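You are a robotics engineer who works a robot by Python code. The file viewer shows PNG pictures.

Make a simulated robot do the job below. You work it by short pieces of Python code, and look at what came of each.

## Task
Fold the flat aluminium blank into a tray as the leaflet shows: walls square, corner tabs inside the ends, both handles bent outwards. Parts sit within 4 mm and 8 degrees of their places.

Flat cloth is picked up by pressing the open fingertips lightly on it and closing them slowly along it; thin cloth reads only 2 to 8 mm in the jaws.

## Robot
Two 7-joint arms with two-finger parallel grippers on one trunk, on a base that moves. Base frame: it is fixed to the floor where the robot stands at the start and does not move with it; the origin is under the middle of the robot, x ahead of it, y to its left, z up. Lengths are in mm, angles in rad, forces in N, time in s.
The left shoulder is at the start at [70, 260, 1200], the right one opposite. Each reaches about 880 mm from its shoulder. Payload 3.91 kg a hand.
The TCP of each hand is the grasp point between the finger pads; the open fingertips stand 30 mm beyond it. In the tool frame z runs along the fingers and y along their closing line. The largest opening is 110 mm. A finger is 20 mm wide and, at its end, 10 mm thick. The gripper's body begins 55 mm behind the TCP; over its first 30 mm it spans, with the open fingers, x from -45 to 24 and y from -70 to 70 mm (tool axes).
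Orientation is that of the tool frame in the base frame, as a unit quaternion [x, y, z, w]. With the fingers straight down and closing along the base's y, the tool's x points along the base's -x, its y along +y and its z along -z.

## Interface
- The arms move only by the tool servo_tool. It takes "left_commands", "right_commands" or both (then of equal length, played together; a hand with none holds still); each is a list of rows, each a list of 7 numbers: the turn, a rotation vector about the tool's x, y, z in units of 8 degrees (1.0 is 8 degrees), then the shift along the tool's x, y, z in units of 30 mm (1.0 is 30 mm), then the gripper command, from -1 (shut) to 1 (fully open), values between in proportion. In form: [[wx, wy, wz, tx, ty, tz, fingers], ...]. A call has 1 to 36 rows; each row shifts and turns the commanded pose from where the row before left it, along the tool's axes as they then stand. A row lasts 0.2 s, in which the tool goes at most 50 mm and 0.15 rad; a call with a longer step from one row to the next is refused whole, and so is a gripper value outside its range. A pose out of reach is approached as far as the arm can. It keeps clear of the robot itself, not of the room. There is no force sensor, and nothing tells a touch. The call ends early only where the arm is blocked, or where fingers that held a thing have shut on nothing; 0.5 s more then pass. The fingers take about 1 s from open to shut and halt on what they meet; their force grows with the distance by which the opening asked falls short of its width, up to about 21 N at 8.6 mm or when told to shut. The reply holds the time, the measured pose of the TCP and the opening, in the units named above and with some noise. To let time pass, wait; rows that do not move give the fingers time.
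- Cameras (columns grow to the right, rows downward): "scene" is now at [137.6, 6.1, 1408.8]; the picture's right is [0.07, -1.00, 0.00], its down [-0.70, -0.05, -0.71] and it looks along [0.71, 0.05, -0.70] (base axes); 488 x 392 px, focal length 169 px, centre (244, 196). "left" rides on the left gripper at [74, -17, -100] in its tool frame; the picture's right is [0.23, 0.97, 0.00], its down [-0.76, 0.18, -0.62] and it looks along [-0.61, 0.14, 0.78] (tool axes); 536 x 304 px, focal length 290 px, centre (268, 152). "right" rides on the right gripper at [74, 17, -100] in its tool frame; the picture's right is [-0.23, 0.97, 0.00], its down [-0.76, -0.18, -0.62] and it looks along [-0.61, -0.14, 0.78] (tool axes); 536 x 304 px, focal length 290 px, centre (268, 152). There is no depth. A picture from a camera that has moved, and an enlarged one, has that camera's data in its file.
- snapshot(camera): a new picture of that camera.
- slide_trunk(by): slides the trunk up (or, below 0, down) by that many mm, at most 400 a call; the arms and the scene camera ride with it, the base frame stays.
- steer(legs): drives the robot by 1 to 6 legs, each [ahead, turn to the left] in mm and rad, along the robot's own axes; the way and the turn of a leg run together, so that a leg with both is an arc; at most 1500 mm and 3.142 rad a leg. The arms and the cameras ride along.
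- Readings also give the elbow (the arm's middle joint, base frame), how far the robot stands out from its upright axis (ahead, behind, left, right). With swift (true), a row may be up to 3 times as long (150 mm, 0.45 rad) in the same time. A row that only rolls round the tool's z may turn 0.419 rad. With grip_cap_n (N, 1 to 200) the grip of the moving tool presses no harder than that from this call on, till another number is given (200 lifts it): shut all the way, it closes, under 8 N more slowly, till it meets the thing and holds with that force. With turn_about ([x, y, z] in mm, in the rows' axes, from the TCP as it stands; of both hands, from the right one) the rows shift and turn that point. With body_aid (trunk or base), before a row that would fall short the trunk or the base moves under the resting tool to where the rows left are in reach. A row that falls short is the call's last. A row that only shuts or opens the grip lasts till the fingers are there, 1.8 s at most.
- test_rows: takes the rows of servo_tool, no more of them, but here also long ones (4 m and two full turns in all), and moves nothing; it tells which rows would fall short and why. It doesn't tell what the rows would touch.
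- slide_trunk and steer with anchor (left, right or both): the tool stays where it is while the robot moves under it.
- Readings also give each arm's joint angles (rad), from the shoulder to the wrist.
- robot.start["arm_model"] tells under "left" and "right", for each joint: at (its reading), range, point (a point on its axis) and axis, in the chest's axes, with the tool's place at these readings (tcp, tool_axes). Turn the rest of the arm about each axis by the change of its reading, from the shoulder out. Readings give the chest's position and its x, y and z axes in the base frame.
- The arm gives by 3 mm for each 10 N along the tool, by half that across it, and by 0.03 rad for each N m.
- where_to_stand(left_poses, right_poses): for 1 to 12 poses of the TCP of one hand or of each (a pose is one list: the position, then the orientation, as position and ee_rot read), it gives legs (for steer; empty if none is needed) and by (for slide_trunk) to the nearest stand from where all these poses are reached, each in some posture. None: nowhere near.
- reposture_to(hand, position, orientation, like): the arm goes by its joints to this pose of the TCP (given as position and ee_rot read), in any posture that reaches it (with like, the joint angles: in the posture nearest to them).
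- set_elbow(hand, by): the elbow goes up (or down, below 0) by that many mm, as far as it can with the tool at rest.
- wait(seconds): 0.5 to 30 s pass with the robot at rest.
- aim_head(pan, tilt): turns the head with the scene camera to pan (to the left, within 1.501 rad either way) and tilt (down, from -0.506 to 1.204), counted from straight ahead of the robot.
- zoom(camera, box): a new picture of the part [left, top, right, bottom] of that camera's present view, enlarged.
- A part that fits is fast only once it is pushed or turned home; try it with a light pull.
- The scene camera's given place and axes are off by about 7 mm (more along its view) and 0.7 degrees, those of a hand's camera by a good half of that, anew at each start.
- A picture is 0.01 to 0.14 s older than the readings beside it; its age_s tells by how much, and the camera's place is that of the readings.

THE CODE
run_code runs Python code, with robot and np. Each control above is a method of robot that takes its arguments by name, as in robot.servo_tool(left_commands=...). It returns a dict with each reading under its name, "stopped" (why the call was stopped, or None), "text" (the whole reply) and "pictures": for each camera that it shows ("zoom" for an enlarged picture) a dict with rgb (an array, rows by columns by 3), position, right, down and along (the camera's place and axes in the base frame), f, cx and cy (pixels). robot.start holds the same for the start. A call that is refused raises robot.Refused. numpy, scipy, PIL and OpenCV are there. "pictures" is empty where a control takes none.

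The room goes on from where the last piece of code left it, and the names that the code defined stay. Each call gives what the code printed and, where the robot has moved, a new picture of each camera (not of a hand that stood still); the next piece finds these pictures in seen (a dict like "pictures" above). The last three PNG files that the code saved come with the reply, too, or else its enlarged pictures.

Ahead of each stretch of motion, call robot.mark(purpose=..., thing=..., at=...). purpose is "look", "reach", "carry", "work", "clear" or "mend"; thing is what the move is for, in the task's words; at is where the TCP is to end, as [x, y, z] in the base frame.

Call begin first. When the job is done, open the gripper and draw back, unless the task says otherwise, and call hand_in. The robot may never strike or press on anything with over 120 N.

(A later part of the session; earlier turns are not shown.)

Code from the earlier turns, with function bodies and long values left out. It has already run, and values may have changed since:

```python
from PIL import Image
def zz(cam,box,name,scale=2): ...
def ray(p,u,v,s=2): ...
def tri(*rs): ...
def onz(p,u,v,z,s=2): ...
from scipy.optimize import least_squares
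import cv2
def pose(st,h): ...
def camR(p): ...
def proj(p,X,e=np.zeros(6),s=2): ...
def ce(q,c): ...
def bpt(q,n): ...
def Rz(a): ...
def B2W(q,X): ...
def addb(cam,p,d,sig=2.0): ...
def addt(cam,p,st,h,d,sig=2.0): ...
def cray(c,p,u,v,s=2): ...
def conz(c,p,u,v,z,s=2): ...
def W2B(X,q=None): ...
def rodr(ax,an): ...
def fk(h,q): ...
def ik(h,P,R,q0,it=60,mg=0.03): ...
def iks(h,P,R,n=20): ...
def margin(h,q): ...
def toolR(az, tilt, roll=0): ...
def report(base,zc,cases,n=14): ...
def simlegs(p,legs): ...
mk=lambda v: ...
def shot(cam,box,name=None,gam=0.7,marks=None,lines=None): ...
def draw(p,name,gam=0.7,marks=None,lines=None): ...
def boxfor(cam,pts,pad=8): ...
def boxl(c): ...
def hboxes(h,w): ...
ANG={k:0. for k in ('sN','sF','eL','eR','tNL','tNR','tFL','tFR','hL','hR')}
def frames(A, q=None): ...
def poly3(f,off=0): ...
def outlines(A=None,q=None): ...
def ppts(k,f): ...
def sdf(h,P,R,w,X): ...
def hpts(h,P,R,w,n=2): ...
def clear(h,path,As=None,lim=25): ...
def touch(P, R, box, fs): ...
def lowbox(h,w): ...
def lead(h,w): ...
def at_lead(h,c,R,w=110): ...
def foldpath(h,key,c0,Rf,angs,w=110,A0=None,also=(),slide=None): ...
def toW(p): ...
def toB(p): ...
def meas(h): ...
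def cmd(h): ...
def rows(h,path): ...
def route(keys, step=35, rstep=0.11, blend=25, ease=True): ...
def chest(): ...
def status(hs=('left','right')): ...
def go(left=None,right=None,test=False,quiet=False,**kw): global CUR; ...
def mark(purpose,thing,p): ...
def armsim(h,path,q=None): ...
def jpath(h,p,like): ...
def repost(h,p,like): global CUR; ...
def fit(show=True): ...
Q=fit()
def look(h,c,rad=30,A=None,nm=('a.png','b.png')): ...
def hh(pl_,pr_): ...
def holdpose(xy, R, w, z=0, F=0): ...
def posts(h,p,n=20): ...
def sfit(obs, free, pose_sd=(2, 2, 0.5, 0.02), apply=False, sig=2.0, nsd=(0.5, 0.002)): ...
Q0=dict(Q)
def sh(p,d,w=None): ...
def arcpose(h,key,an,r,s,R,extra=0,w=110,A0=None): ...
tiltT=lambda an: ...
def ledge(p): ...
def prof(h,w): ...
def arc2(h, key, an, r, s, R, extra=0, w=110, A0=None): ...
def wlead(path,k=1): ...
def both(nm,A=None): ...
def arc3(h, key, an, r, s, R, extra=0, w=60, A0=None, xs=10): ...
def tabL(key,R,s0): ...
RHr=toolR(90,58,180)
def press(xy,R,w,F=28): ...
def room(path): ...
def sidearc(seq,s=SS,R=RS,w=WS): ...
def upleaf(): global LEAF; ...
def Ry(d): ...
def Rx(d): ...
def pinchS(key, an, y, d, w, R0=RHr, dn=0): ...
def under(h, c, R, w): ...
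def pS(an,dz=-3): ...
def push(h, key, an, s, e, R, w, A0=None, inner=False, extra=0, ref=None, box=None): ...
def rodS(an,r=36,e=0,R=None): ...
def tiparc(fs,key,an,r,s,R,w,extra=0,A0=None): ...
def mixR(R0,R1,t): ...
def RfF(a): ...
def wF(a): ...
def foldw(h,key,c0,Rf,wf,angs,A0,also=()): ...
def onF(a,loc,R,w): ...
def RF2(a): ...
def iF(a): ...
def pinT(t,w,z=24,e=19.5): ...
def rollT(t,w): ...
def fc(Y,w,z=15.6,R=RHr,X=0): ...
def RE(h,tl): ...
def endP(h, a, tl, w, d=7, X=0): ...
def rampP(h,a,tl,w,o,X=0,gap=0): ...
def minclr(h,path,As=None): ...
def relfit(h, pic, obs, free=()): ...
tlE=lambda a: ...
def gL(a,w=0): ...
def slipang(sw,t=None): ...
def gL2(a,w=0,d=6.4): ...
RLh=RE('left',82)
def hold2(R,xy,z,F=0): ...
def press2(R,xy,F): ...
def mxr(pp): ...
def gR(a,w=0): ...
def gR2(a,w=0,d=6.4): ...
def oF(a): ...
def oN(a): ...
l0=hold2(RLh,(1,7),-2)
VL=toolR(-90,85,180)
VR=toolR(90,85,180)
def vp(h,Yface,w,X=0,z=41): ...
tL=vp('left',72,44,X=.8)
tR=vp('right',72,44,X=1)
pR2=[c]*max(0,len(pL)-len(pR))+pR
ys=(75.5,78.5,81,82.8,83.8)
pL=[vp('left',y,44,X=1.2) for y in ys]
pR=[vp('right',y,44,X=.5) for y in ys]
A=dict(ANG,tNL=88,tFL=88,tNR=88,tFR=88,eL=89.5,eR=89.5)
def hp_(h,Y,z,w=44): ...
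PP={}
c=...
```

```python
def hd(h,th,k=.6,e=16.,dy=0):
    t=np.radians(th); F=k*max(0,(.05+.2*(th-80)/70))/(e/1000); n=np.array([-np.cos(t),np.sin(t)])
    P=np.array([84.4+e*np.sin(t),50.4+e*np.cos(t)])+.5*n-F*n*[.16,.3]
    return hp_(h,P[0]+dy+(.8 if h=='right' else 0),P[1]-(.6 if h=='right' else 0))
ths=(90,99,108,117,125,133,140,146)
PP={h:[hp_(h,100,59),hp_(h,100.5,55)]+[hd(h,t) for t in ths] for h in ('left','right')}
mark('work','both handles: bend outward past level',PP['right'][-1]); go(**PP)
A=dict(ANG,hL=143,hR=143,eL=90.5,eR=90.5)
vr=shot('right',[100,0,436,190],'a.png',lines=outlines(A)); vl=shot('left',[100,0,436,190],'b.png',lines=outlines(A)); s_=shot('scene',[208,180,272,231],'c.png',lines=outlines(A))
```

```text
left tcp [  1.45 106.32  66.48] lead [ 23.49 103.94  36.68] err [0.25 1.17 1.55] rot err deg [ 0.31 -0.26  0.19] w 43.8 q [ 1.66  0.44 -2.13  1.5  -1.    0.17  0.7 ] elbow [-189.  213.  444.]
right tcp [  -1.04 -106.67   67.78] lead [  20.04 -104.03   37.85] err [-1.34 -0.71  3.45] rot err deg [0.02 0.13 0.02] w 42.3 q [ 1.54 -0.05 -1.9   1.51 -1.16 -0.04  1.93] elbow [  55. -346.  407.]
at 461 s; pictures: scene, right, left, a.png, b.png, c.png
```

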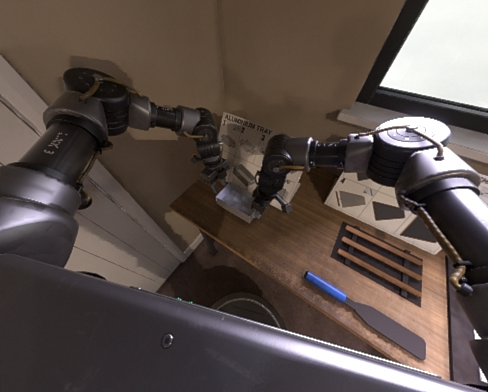

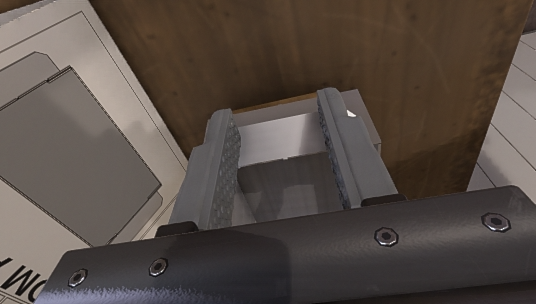

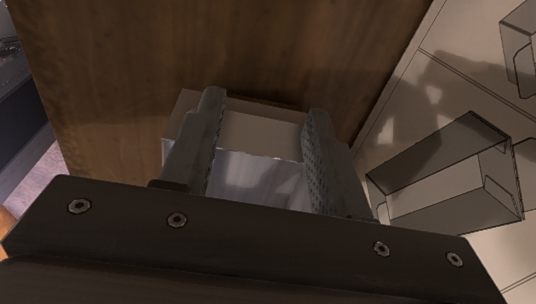

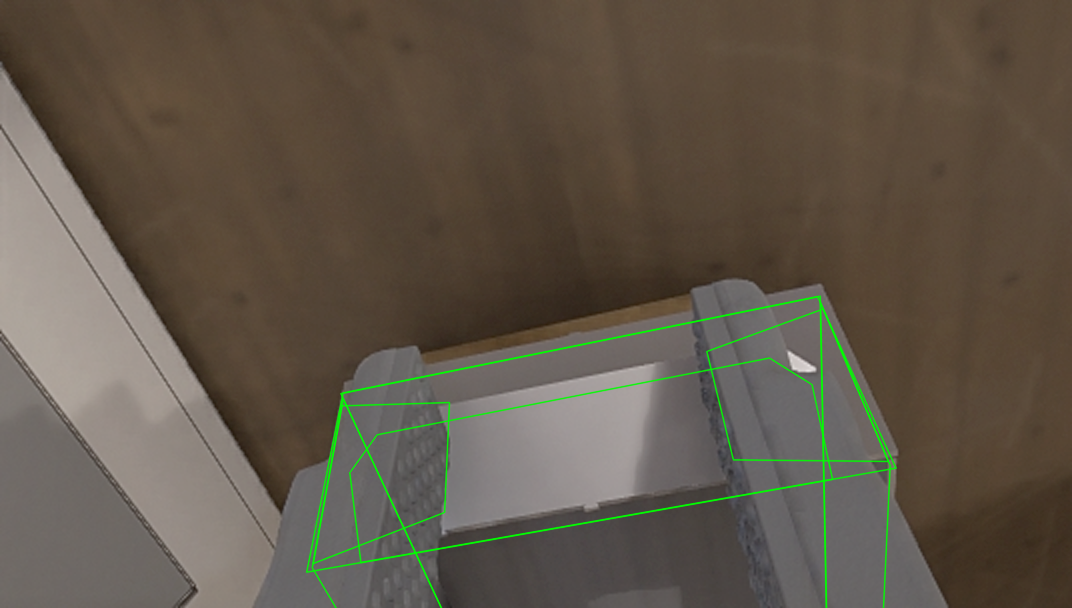

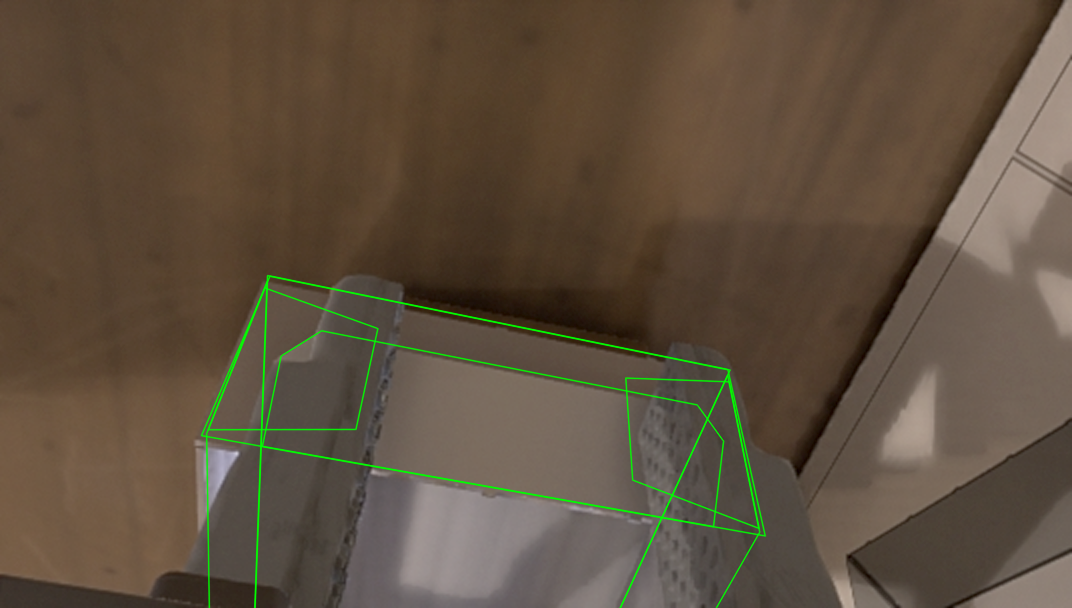

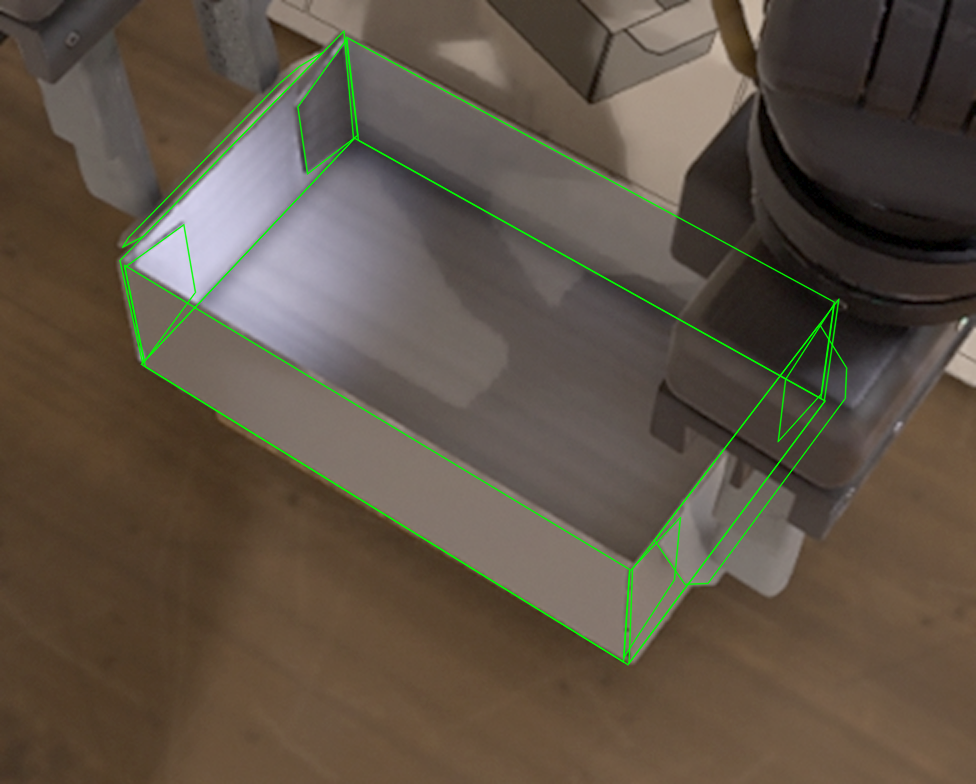

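```python
PP={'left':[hd('left',t) for t in (152,157.5)],'right':[hd('right',t) for t in (150.5,154.5)]}
go(**PP)
A=dict(ANG,hL=151,hR=151,eL=90.5,eR=90.5)
vr=shot('right',[190,70,410,194],'a.png',lines=outlines(A)); vl=shot('left',[140,70,360,194],'b.png',gam=.55,lines=outlines(A)); s_=shot('scene',[208,180,272,231],'c.png',lines=outlines(A))
for h in PP: m=meas(h); print(h,m[0]+m[1]@[-10,0,30])
```

```text
left tcp [  1.2  105.89  66.28] lead [ 23.22 103.64  36.5 ] err [-0.    3.84  2.63] rot err deg [ 0.55 -0.33  0.19] w 43.7 q [ 1.66  0.44 -2.13  1.51 -1.    0.17  0.71] elbow [-192.  215.  444.]
right tcp [  -0.97 -106.46   67.78] lead [  20.12 -103.91   37.85] err [-1.27 -2.76  4.47] rot err deg [-0.14  0.12  0.02] w 42.3 q [ 1.54 -0.05 -1.9   1.5  -1.16 -0.03  1.93] elbow [  53. -344.  409.]
left [ 1.4  93.6  37.15]
right [ -1.03 -93.95  38.74]
at 461 s; pictures: scene, a.png, b.png, c.png
```

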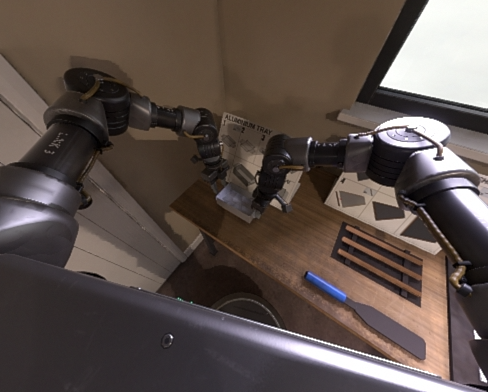

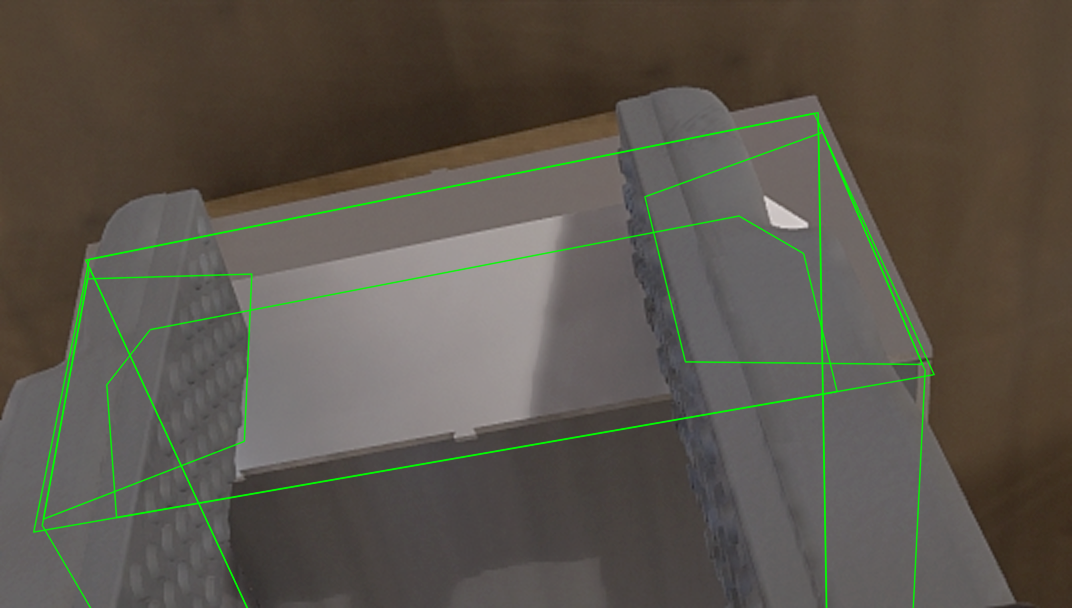

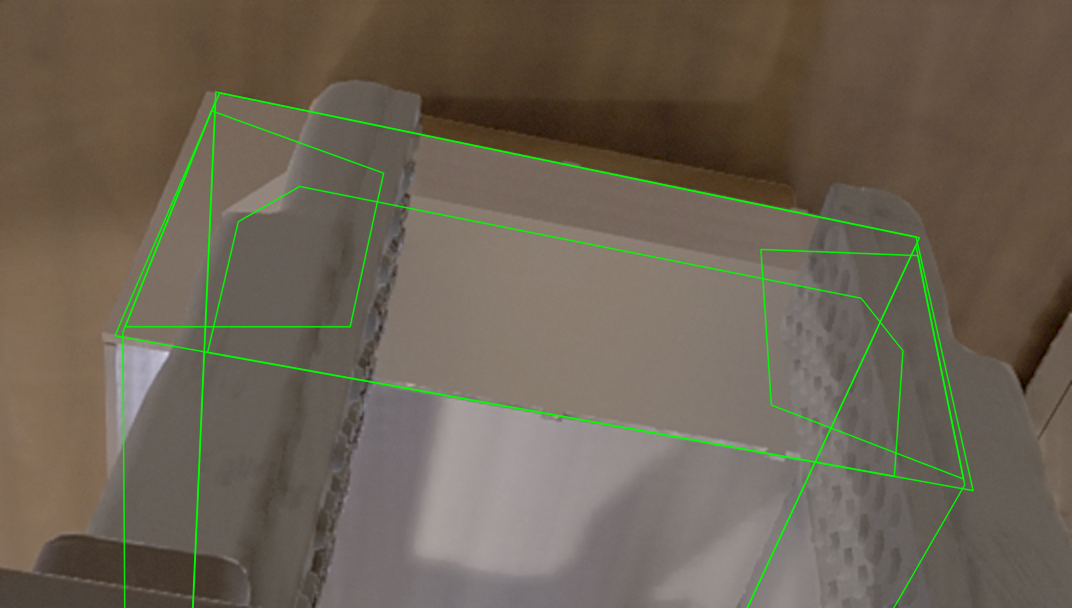

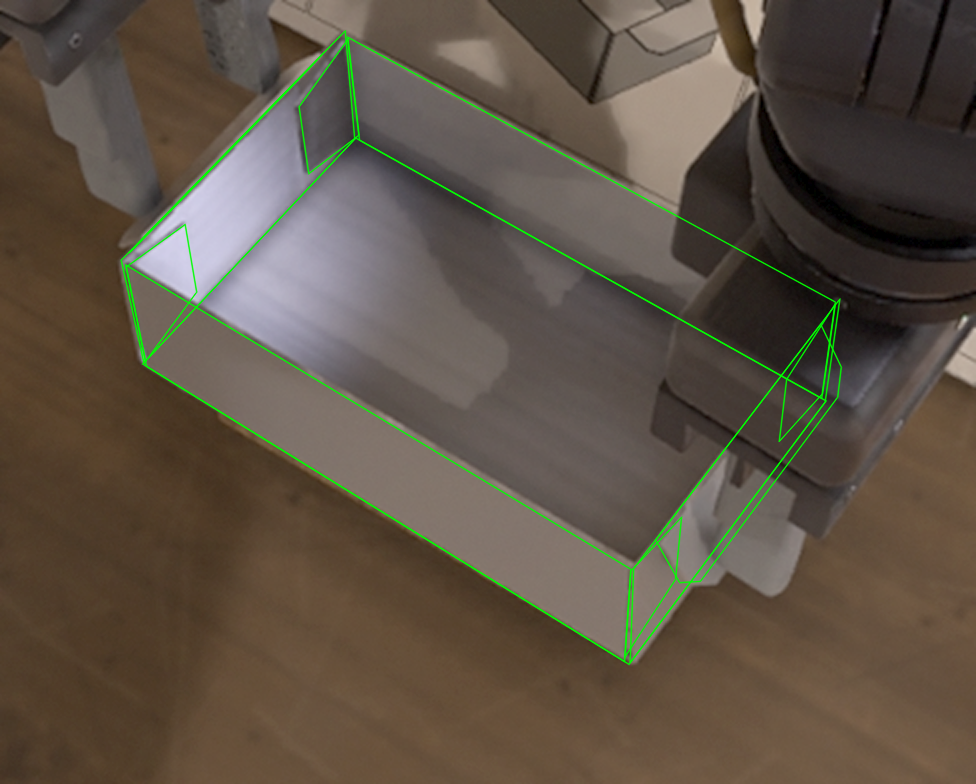

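```python
sv=dict(ANG); ANG.update(hL=141,hR=141,eL=90.5,eR=90.5)
obs=[(vr,'eR',0,(817,97)),(vr,'eR',3,(932,356)),(vr,'eR',1,(89,244)),(vr,'hR',(3,4),(400,245)),(vr,'hR',5,(808,224)),(vr,'eR',(2,3),(400,443)),(vr,'sN',(2,3),(922,400)),
(vl,'eL',0,(208,92)),(vl,'eL',3,(103,335)),(vl,'hL',(3,4),(600,232)),(vl,'hL',5,(224,212)),(vl,'eL',(2,3),(660,430)),(vl,'eL',(0,1),(700,192)),(vl,'sN',(2,3),(111,440)),
(s_,'eL',3,(120,260)),(s_,'eL',2,(343,33)),(s_,'fl',3,(143,362)),(s_,'fl',0,(632,664)),(s_,'sN',3,(633,567)),(s_,'hL',4,(118,243)),(s_,'hR',5,(690,587)),(s_,'hR',4,(716,584))]
q_,A_=sfit(obs,['sN','eL','eR','hL','hR'],nsd=(1.2,.003))
go(left=[hd('left',151)],right=[hd('right',150)],quiet=True)
CUR=robot.wait(seconds=30)
ths=(144,137,130,122,114,106,98,91)
PP={h:[hd(h,t,k=.4) for t in ths]+[hp_(h,101,53),hp_(h,101.5,56),hp_(h,102,61)] for h in ('left','right')}
mark('clear','both handles: let them spring back',PP['right'][-1]); go(**PP)
ANG.update(hL=85,hR=85,eL=90,eR=90)
vr=shot('right',[170,50,410,186],'a.png',lines=outlines(ANG)); vl=shot('left',[130,50,370,186],'b.png',gam=.55,lines=outlines(ANG)); s_=shot('scene',[208,178,272,229],'c.png',lines=outlines(ANG))
```

```text
shift [-0.44 -0.63 -0.12] yaw deg 0.22 {'sN': '91.0±0.2', 'eL': '90.2±0.4', 'eR': '90.0±0.4', 'hL': '140.4±1.4', 'hR': '138.1±1.9'} res [-1.   0.3  0.8 -1.4  0.  -0.3 -0.9 -0.6 -0.7 -1.5 -0.2  0.3  0.4 -0.3 -0.7  0.4 -0.3 -0.6  0.8  0.1  0.7 -0.7  1.1 -0.8 -0.7 -0.9  2.2 -1.   0.2 -0.6  1.2
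  3.4 -3.   0.8 -1.  -0.1  0.1]
left tcp [ -0.04 114.81  90.88] lead [ 22.04 112.11  61.02] err [-1.24  0.23  0.87] rot err deg [-0.11 -0.05 -0.07] w 44.1 q [ 1.7   0.46 -2.12  1.52 -1.03  0.21  0.69] elbow [-199.  222.  455.]
right tcp [   0.18 -113.77   91.28] lead [  22.66 -111.02   61.35] err [-0.12  0.8   1.27] rot err deg [0.19 0.13 0.1 ] w 45.1 q [ 1.58 -0.02 -1.86  1.57 -1.2  -0.02  1.97] elbow [  60. -352.  423.]
at 494 s; pictures: scene, right, left, a.png, b.png, c.png
```

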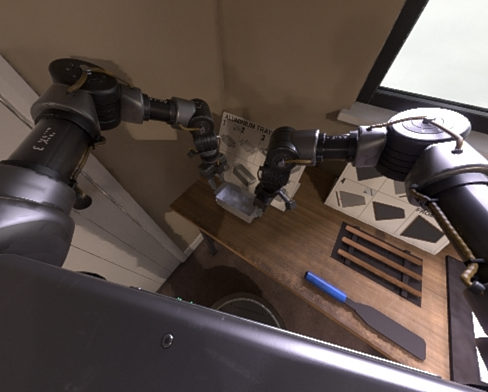

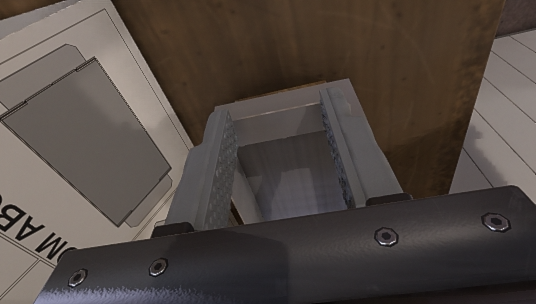

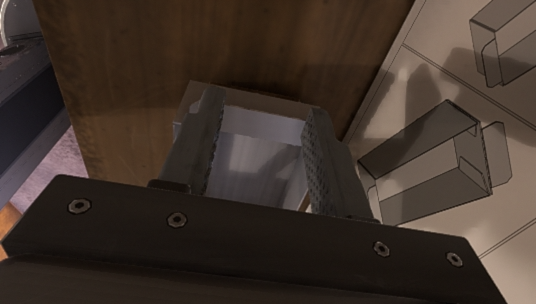

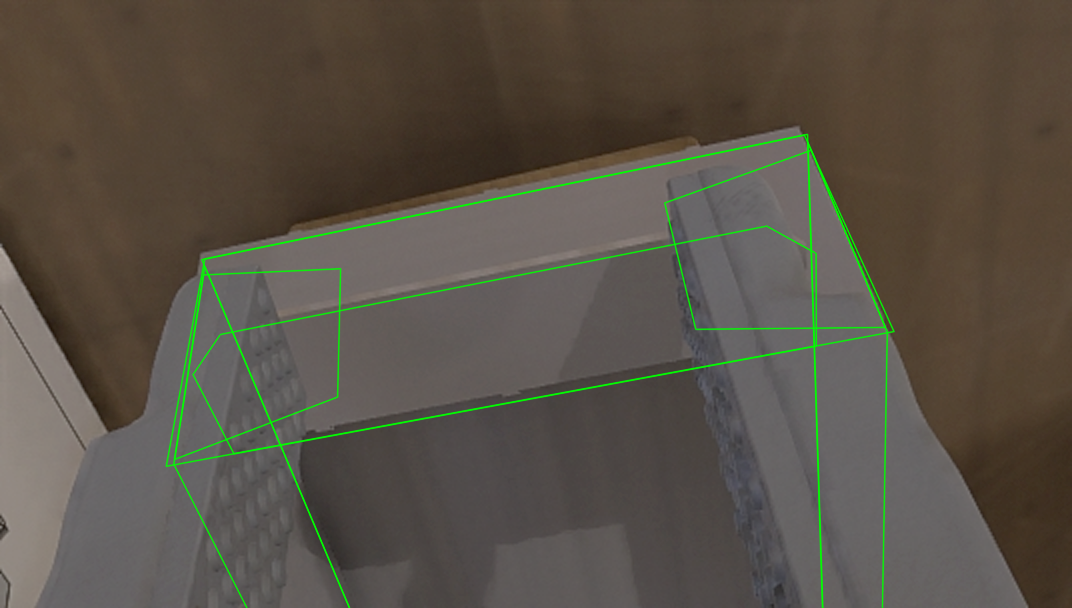

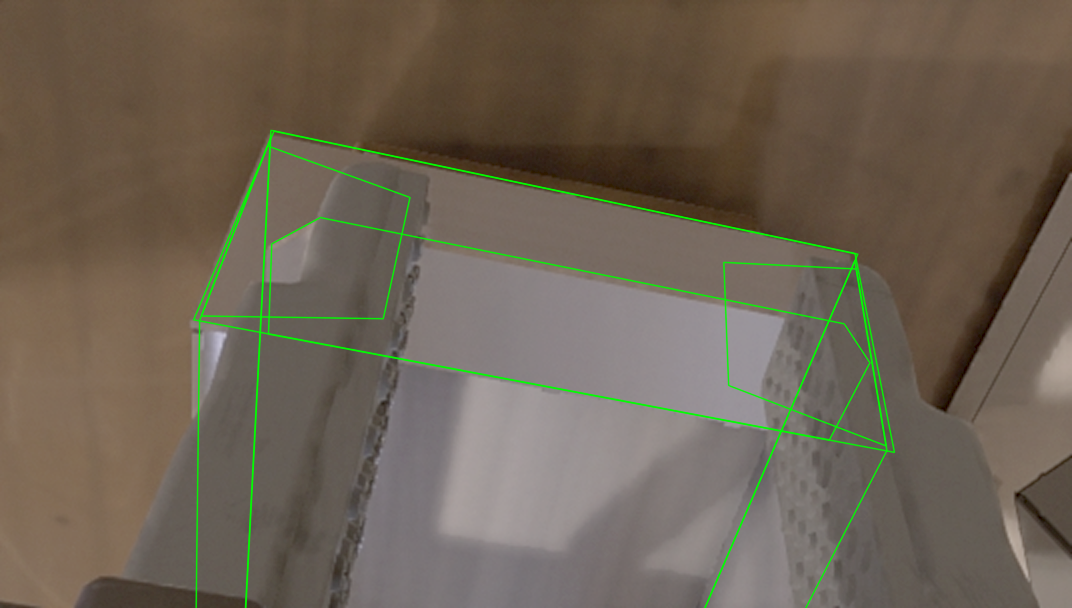

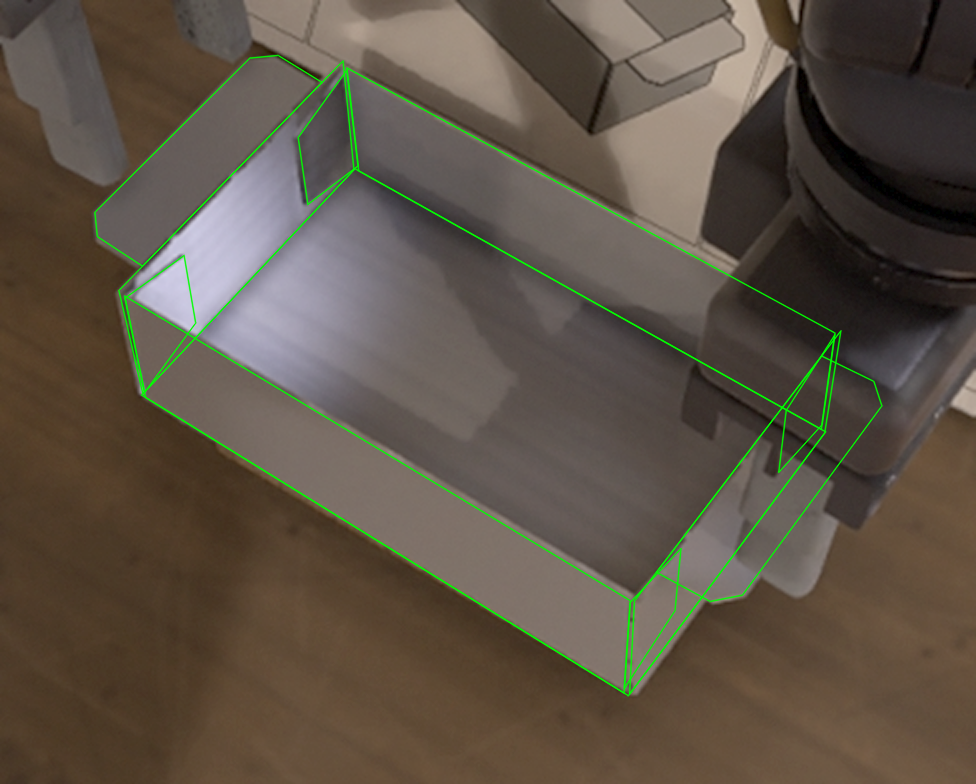

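```python
Q.update(q_);Q['cz']=Q0['cz']-.3;upleaf()
PP={}
for h,sy in (('left',1),('right',-1)):
    c=cmd(h); e_=(np.array([-12,sy*192,92.]),toolR(-sy*88,50,180),110)
    PP[h]=route([c,(c[0]+[0,sy*14,12],mixR(c[1],e_[1],.15),55),e_],step=25,rstep=.12,blend=8)
    print(h,len(PP[h]),mxr([c]+PP[h]),clear(h,PP[h]),'| end',clear(h,PP[h][-1:],lim=90),e_[0]+e_[1]@[74,0,-100])
room(PP['left']); print(armsim('left',PP['left'])[-1][1][3:].round()); go(**PP,test=True)
s2=shot('scene',[210,178,240,202],'c.png',lines=outlines(ANG)); s3=shot('scene',[210,178,240,202],'b.png')
```

```text
left 8 (np.float64(5.546531139185004), np.float64(12.120629490181125)) hL 15.6(tm@0) | end hL 65.7(tp@0), leaf 75.7(tp@0), eL 84.1(tm@0), sN 86.1(tm@0), tNL 86.4(tm@0), sF 88.4(tp@0), tFL 88.7(tp@0), table 89.6(@0) [-16.22 312.89 121.04]
right 8 (np.float64(5.542668805304095), np.float64(12.277775833951209)) hR 15.4(tp@0) | end hR 65.7(tm@0), leaf 81.6(tm@0), eR 84.1(tp@0), sN 86.1(tp@0), tNR 86.4(tp@0), sF 88.4(tm@0), tFR 88.7(tm@0), table 89.6(@0) [ -16.22 -312.89  121.04]
max Y elbow,wrist [264.46 295.83] knob centre dist 287 last q [ 1.57  0.62 -2.14  1.05 -0.89  0.95  0.27] [-242.  263.  411.]
[[-242.  263.  411.]
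 [ -33.  296.  311.]
 [ -16.  314.  238.]
 [ -15.  279.  195.]]
8 rows: every row is in reach
at 494 s; pictures: scene, c.png, b.png
```

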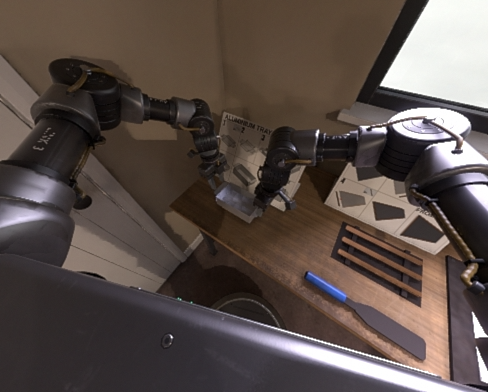

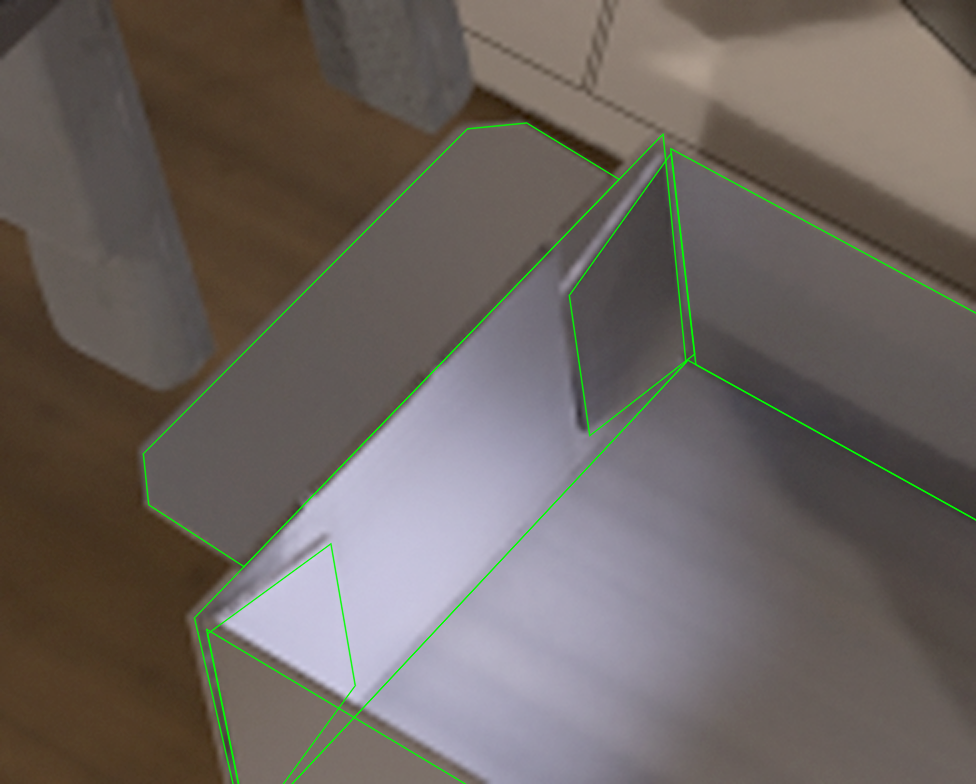

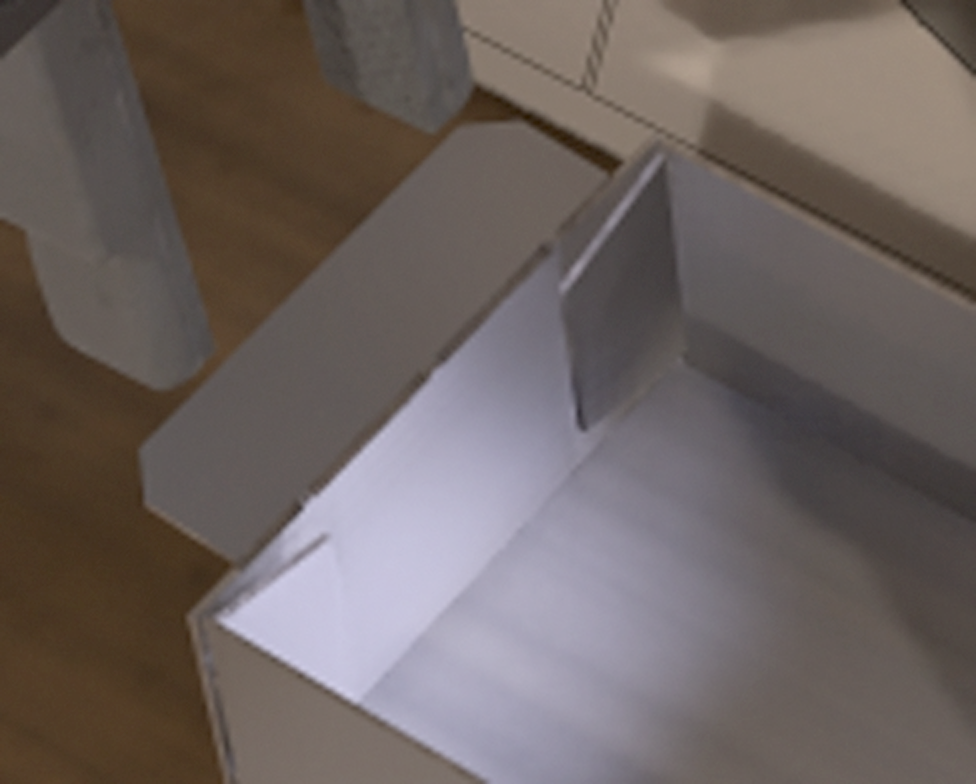

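```python
mark('clear','finished tray',PP['right'][-1]); go(**PP)
def zb(h,pts,m=4): return boxfor(h,B2W(Q,pts),m)
allp=np.vstack([poly3(f) for f in frames(ANG).values()])
vr=shot('right',zb('right',allp),'a.png',gam=.6); vl=shot('left',zb('left',allp),'b.png',gam=.55); s_=shot('scene',[210,178,272,228],'c.png')
```

```text
left tcp [-11.35 193.26  91.78] lead [ 44.28 175.91  69.03] err [ 0.65  1.26 -0.22] rot err deg [ 0.23 -0.31 -0.09] w 109.8 q [ 1.57  0.63 -2.14  1.06 -0.87  0.94  0.28] elbow [-238.  267.  412.]
right tcp [ -14.19 -191.82   94.78] lead [  41.59 -174.35   71.98] err [-2.19  0.18  2.78] rot err deg [-0.12 -0.22  0.17] w 110.2 q [ 1.33  0.57 -1.78  2.13 -0.63 -0.52  1.62] elbow [  86. -573.  340.]
at 496 s; pictures: scene, right, left, a.png, b.png, c.png
```

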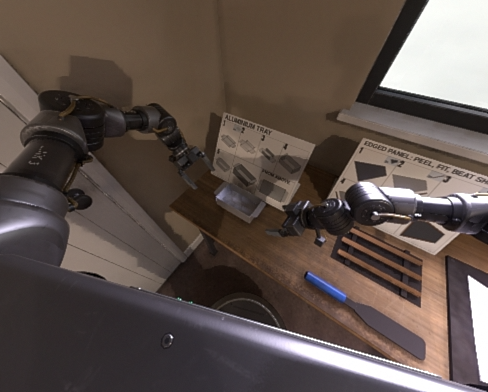

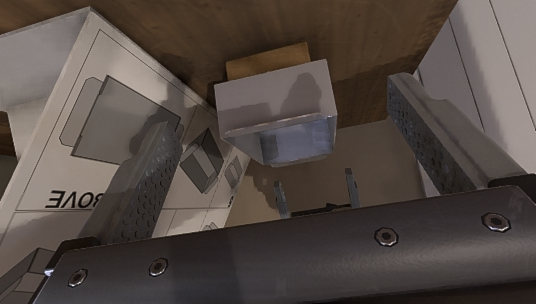

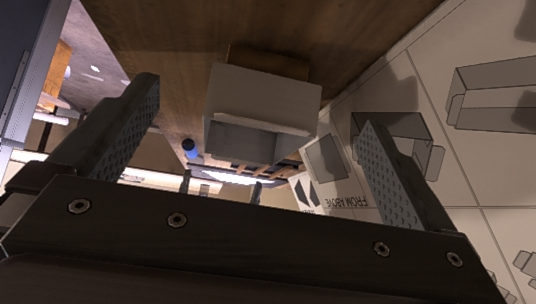

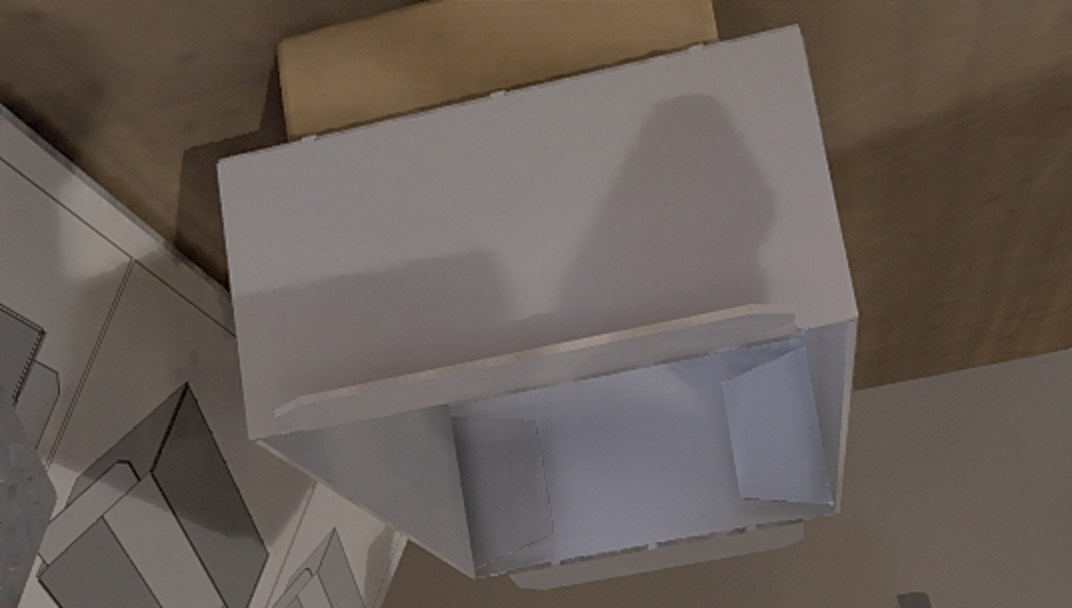

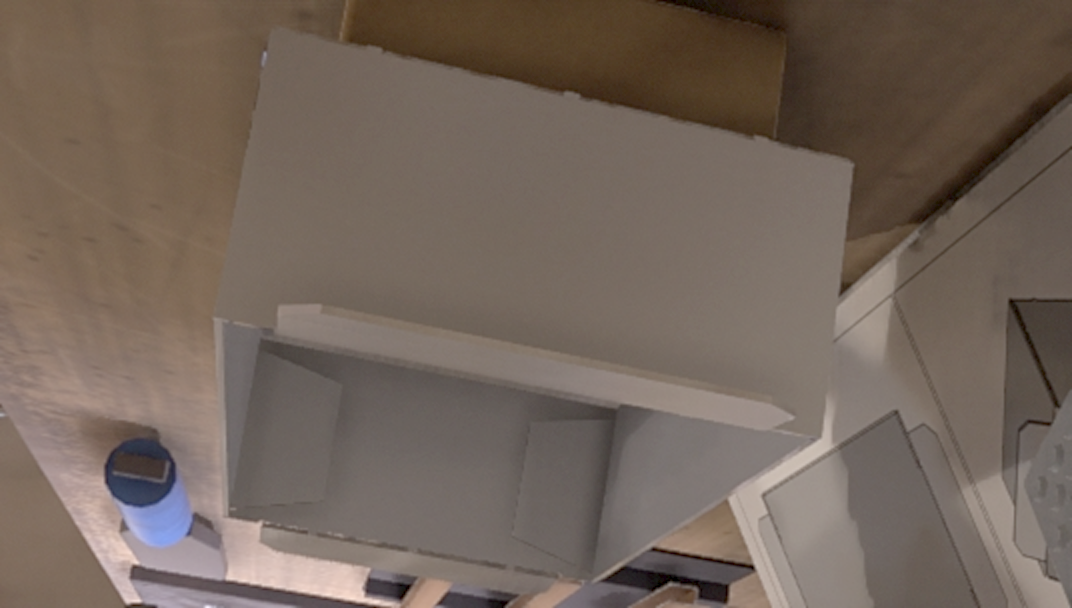

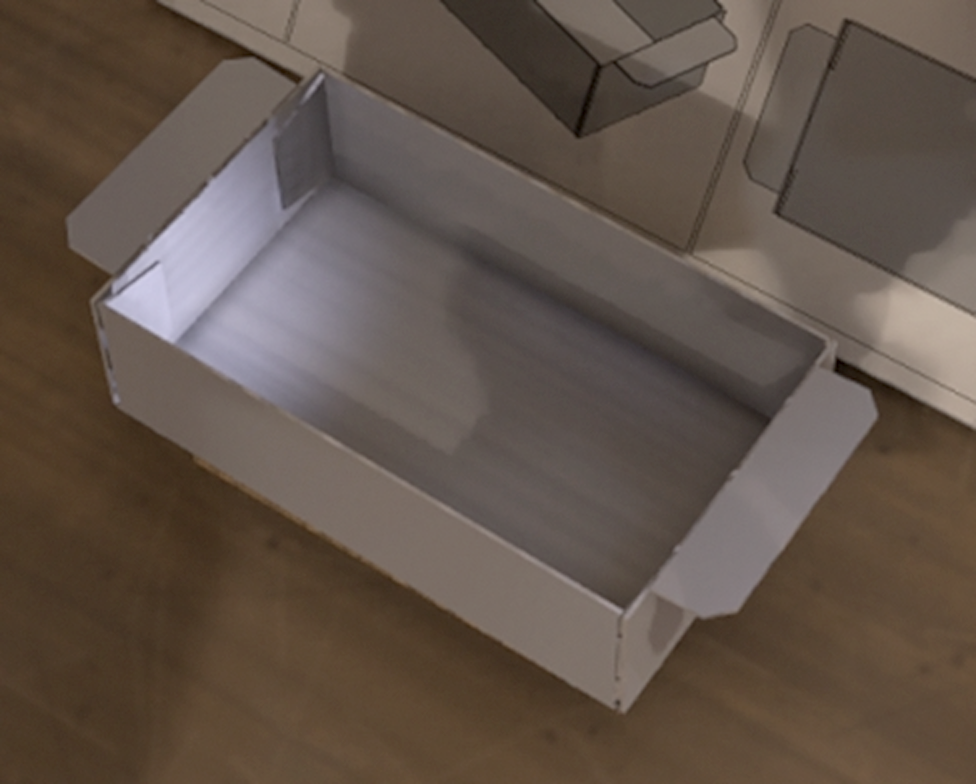

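```python
obs=[(vr,'eR',0,(799,25)),(vr,'eR',1,(218,161)),(vr,'eR',2,(249,440)),(vr,'eR',3,(857,316)),(vr,'eL',2,(474,578)),(vr,'eL',3,(839,513)),
(vl,'eL',0,(273,29)),(vl,'eL',1,(853,162)),(vl,'eL',2,(821,438)),(vl,'eL',3,(215,318)),(vl,'eR',3,(224,516)),(vl,'eR',2,(594,583)),
(s_,'eL',3,(91,300)),(s_,'eL',2,(321,67)),(s_,'fl',3,(116,405)),(s_,'fl',0,(622,712)),(s_,'sN',3,(621,612)),(s_,'eR',2,(835,343)),
(vr,'tNL',2,(741,498)),(vr,'tNL',3,(723,382)),(vr,'tFL',2,(553,533)),(vr,'tFL',3,(537,421)),(s_,'tNL',2,(160,263)),(s_,'tFL',3,(282,209)),(s_,'tFL',2,(275,141)),
(vl,'tNR',2,(324,501)),(vl,'tNR',3,(341,384)),(vl,'tFR',2,(513,537)),(vl,'tFR',3,(529,422)),
(vr,'hR',4,(750,308)),(vr,'hR',3,(300,395)),(vr,'hR',2,(276,413)),(vr,'hR',5,(795,312)),(vl,'hL',4,(321,308)),(vl,'hL',5,(279,309)),(vl,'hL',3,(771,397)),(vl,'hL',2,(794,413)),
(s_,'hL',4,(68,218)),(s_,'hL',3,(225,61)),(s_,'hR',4,(738,613)),(s_,'hR',3,(877,416))]
q_,A_=sfit(obs,['sN','eL','eR','hL','hR','tNL','tFL','tNR','tFR'],nsd=(1.5,.004))
def big(cam,box,name,k=6,lo=1,hi=99):
    ps=[robot.zoom(camera=cam,box=box)['pictures']['zoom'] for i in range(3)]; p=ps[0]; p['cam']=cam
    im=np.mean([x['rgb'] for x in ps],0); a,b=np.percentile(im,[lo,hi]); im=np.clip((im-a)/(b-a),0,1)**.8*255
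    Image.fromarray(cv2.resize(im.astype(np.uint8),None,fx=2,fy=2,interpolation=cv2.INTER_CUBIC)).save(name); return p
zr=big('right',[218,96,340,165],'a.png'); zl=big('left',[200,96,322,165],'b.png')
```

```text
shift [ 0.52  0.19 -0.23] yaw deg 0.14 {'sN': '91.7±0.4', 'eL': '89.5±0.4', 'eR': '89.6±0.4', 'hL': '84.1±0.9', 'hR': '84.5±0.9', 'tNL': '87.7±1.7', 'tFL': '86.5±1.4', 'tNR': '80.8±4.2', 'tFR': '78.7±4.5'} res [-0.6  0.6  1.1  0.   0.6 -0.2  0.4  1.3 -0.5  1.5  1.   1.5  0.2 -0.7 -1.8 -0.4 -0.5  0.5 -0.2  0.4 -0.2  0.9  0.3  0.3  1.  -0.1  0.1 -1.7  0.7  1.3 -1.7
  1.   0.5  1.5  0.3 -1.6 -0.3 -1.3  0.1 -0.8  0.3 -1.1 -1.3 -1.1 -0.4 -0.3  0.4  0.1 -1.1 -0.2 -0.4 -0.9 -0.3 -0.  -0.1 -0.9  1.4  0.5  1.4 -0.6 -1.   2.
 -0.8 -0.2 -0.7 -2.  -0.2 -0.2  0.3 -0.2  0.8  1.   0.9 -0.3 -0.1  0.7  0.3 -0.1 -0.6 -0.9  0.6  0.3]
at 496 s; pictures: a.png, b.png
```

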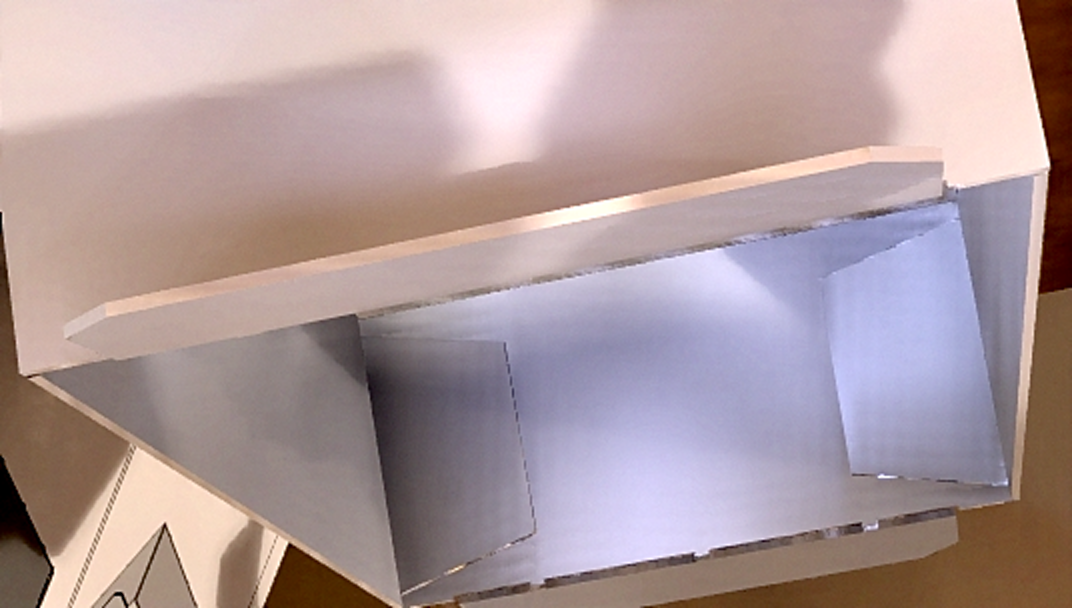

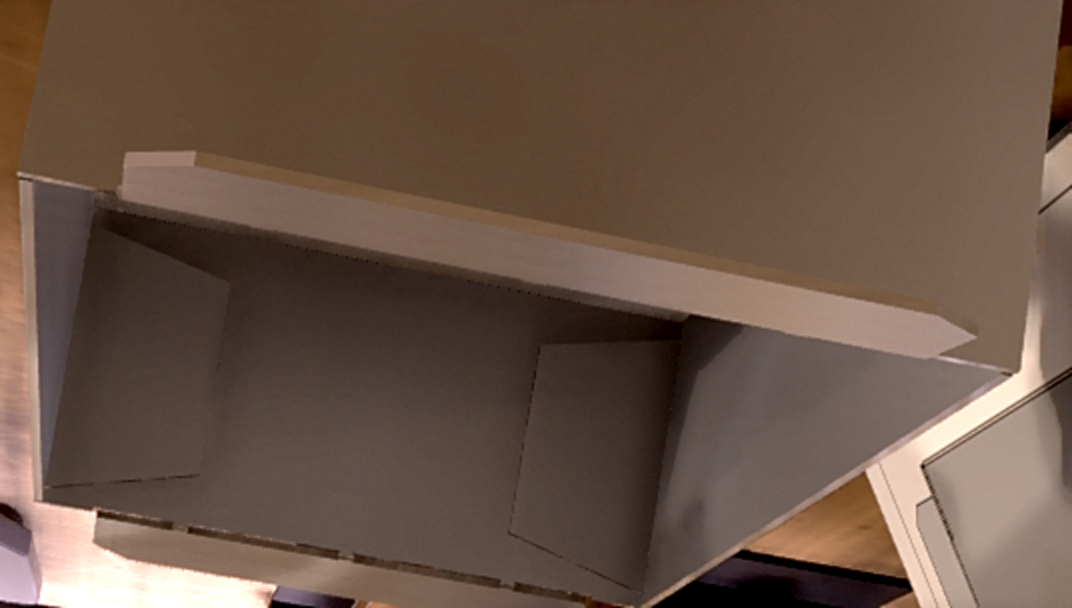

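```python
def hfit(p,sy,uv):
    hw,hl,hc=Q['hw'],Q['hl'],Q['hc']; V=np.array([[-hw,.4],[-hw,hl-hc],[-hw+hc,hl],[hw-hc,hl],[hw,hl-hc],[hw,.4]])
    def res(z):
        t=np.radians(z[0]); X=np.c_[V[:,0],sy*(84.4+V[:,1]*np.sin(t)),51+V[:,1]*np.cos(t)+V[:,0]*z[4]]+z[1:4]
        return np.r_[((proj(p,B2W(q_,X),ce(Q,p['cam']))-uv)/1.5).ravel(),z[1:4]/2,z[4]/.005]
    o=least_squares(res,[85,0,0,0,0]); C=np.linalg.inv(o.jac.T@o.jac); print(p['cam'],'handle from vertical %.1f ± %.1f'%(o.x[0],C[0,0]**.5),o.x[1:].round(2),o.fun.round(1))
hfit(zr,-1,np.array([(943,194),(942,162),(870,161),(105,317),(65,340),(118,359)]))
hfit(zl,1,np.array([(122,199),(124,167),(195,166),(940,316),(977,337),(930,358)]))
cs_=W2B(s_['position']); print('scene cam in B',cs_.round())
for t in (90,92,94,96,98):
    F=frames(dict(A_,tNR=t,tFR=t)); out=[]
    for k in ('tNR','tFR'):
        v=poly3(F[k])[2]+[0,.5,0]; s=(51-v[2])/(cs_[2]-v[2]); out.append(round((v+s*(cs_-v))[1]+84.2,1))
    print(t,'tab tip would show by (mm)',out)
CUR=robot.wait(seconds=30)
zr2=big('right',[218,96,340,165],'a.png'); zl2=big('left',[200,96,322,165],'b.png'); s4=big('scene',[242,196,274,222],'c.png')
```

```text
right handle from vertical 83.5 ± 0.4 [-0.2   1.14 -0.73 -0.  ] [-1.8  0.4 -0.3 -0.7  2.2  0.2 -0.   0.5 -0.  -0.8 -0.2  0.4 -0.1  0.6 -0.4 -0.3]
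left handle from vertical 83.5 ± 0.4 [-1.01 -0.15  0.51  0.  ] [ 1.5  0.3  0.5 -0.4 -2.   0.2  0.2  0.1  1.5 -0.1 -1.8 -0.1 -0.5 -0.1  0.3  0. ]
scene cam in B [-330. -246.  624.]
90 tab tip would show by (mm) [np.float64(-1.3), np.float64(-1.2)]
92 tab tip would show by (mm) [np.float64(-0.4), np.float64(-0.4)]
94 tab tip would show by (mm) [np.float64(0.4), np.float64(0.5)]
96 tab tip would show by (mm) [np.float64(1.2), np.float64(1.3)]
98 tab tip would show by (mm) [np.float64(2.0), np.float64(2.1)]
at 526 s; pictures: scene, a.png, b.png, c.png
```

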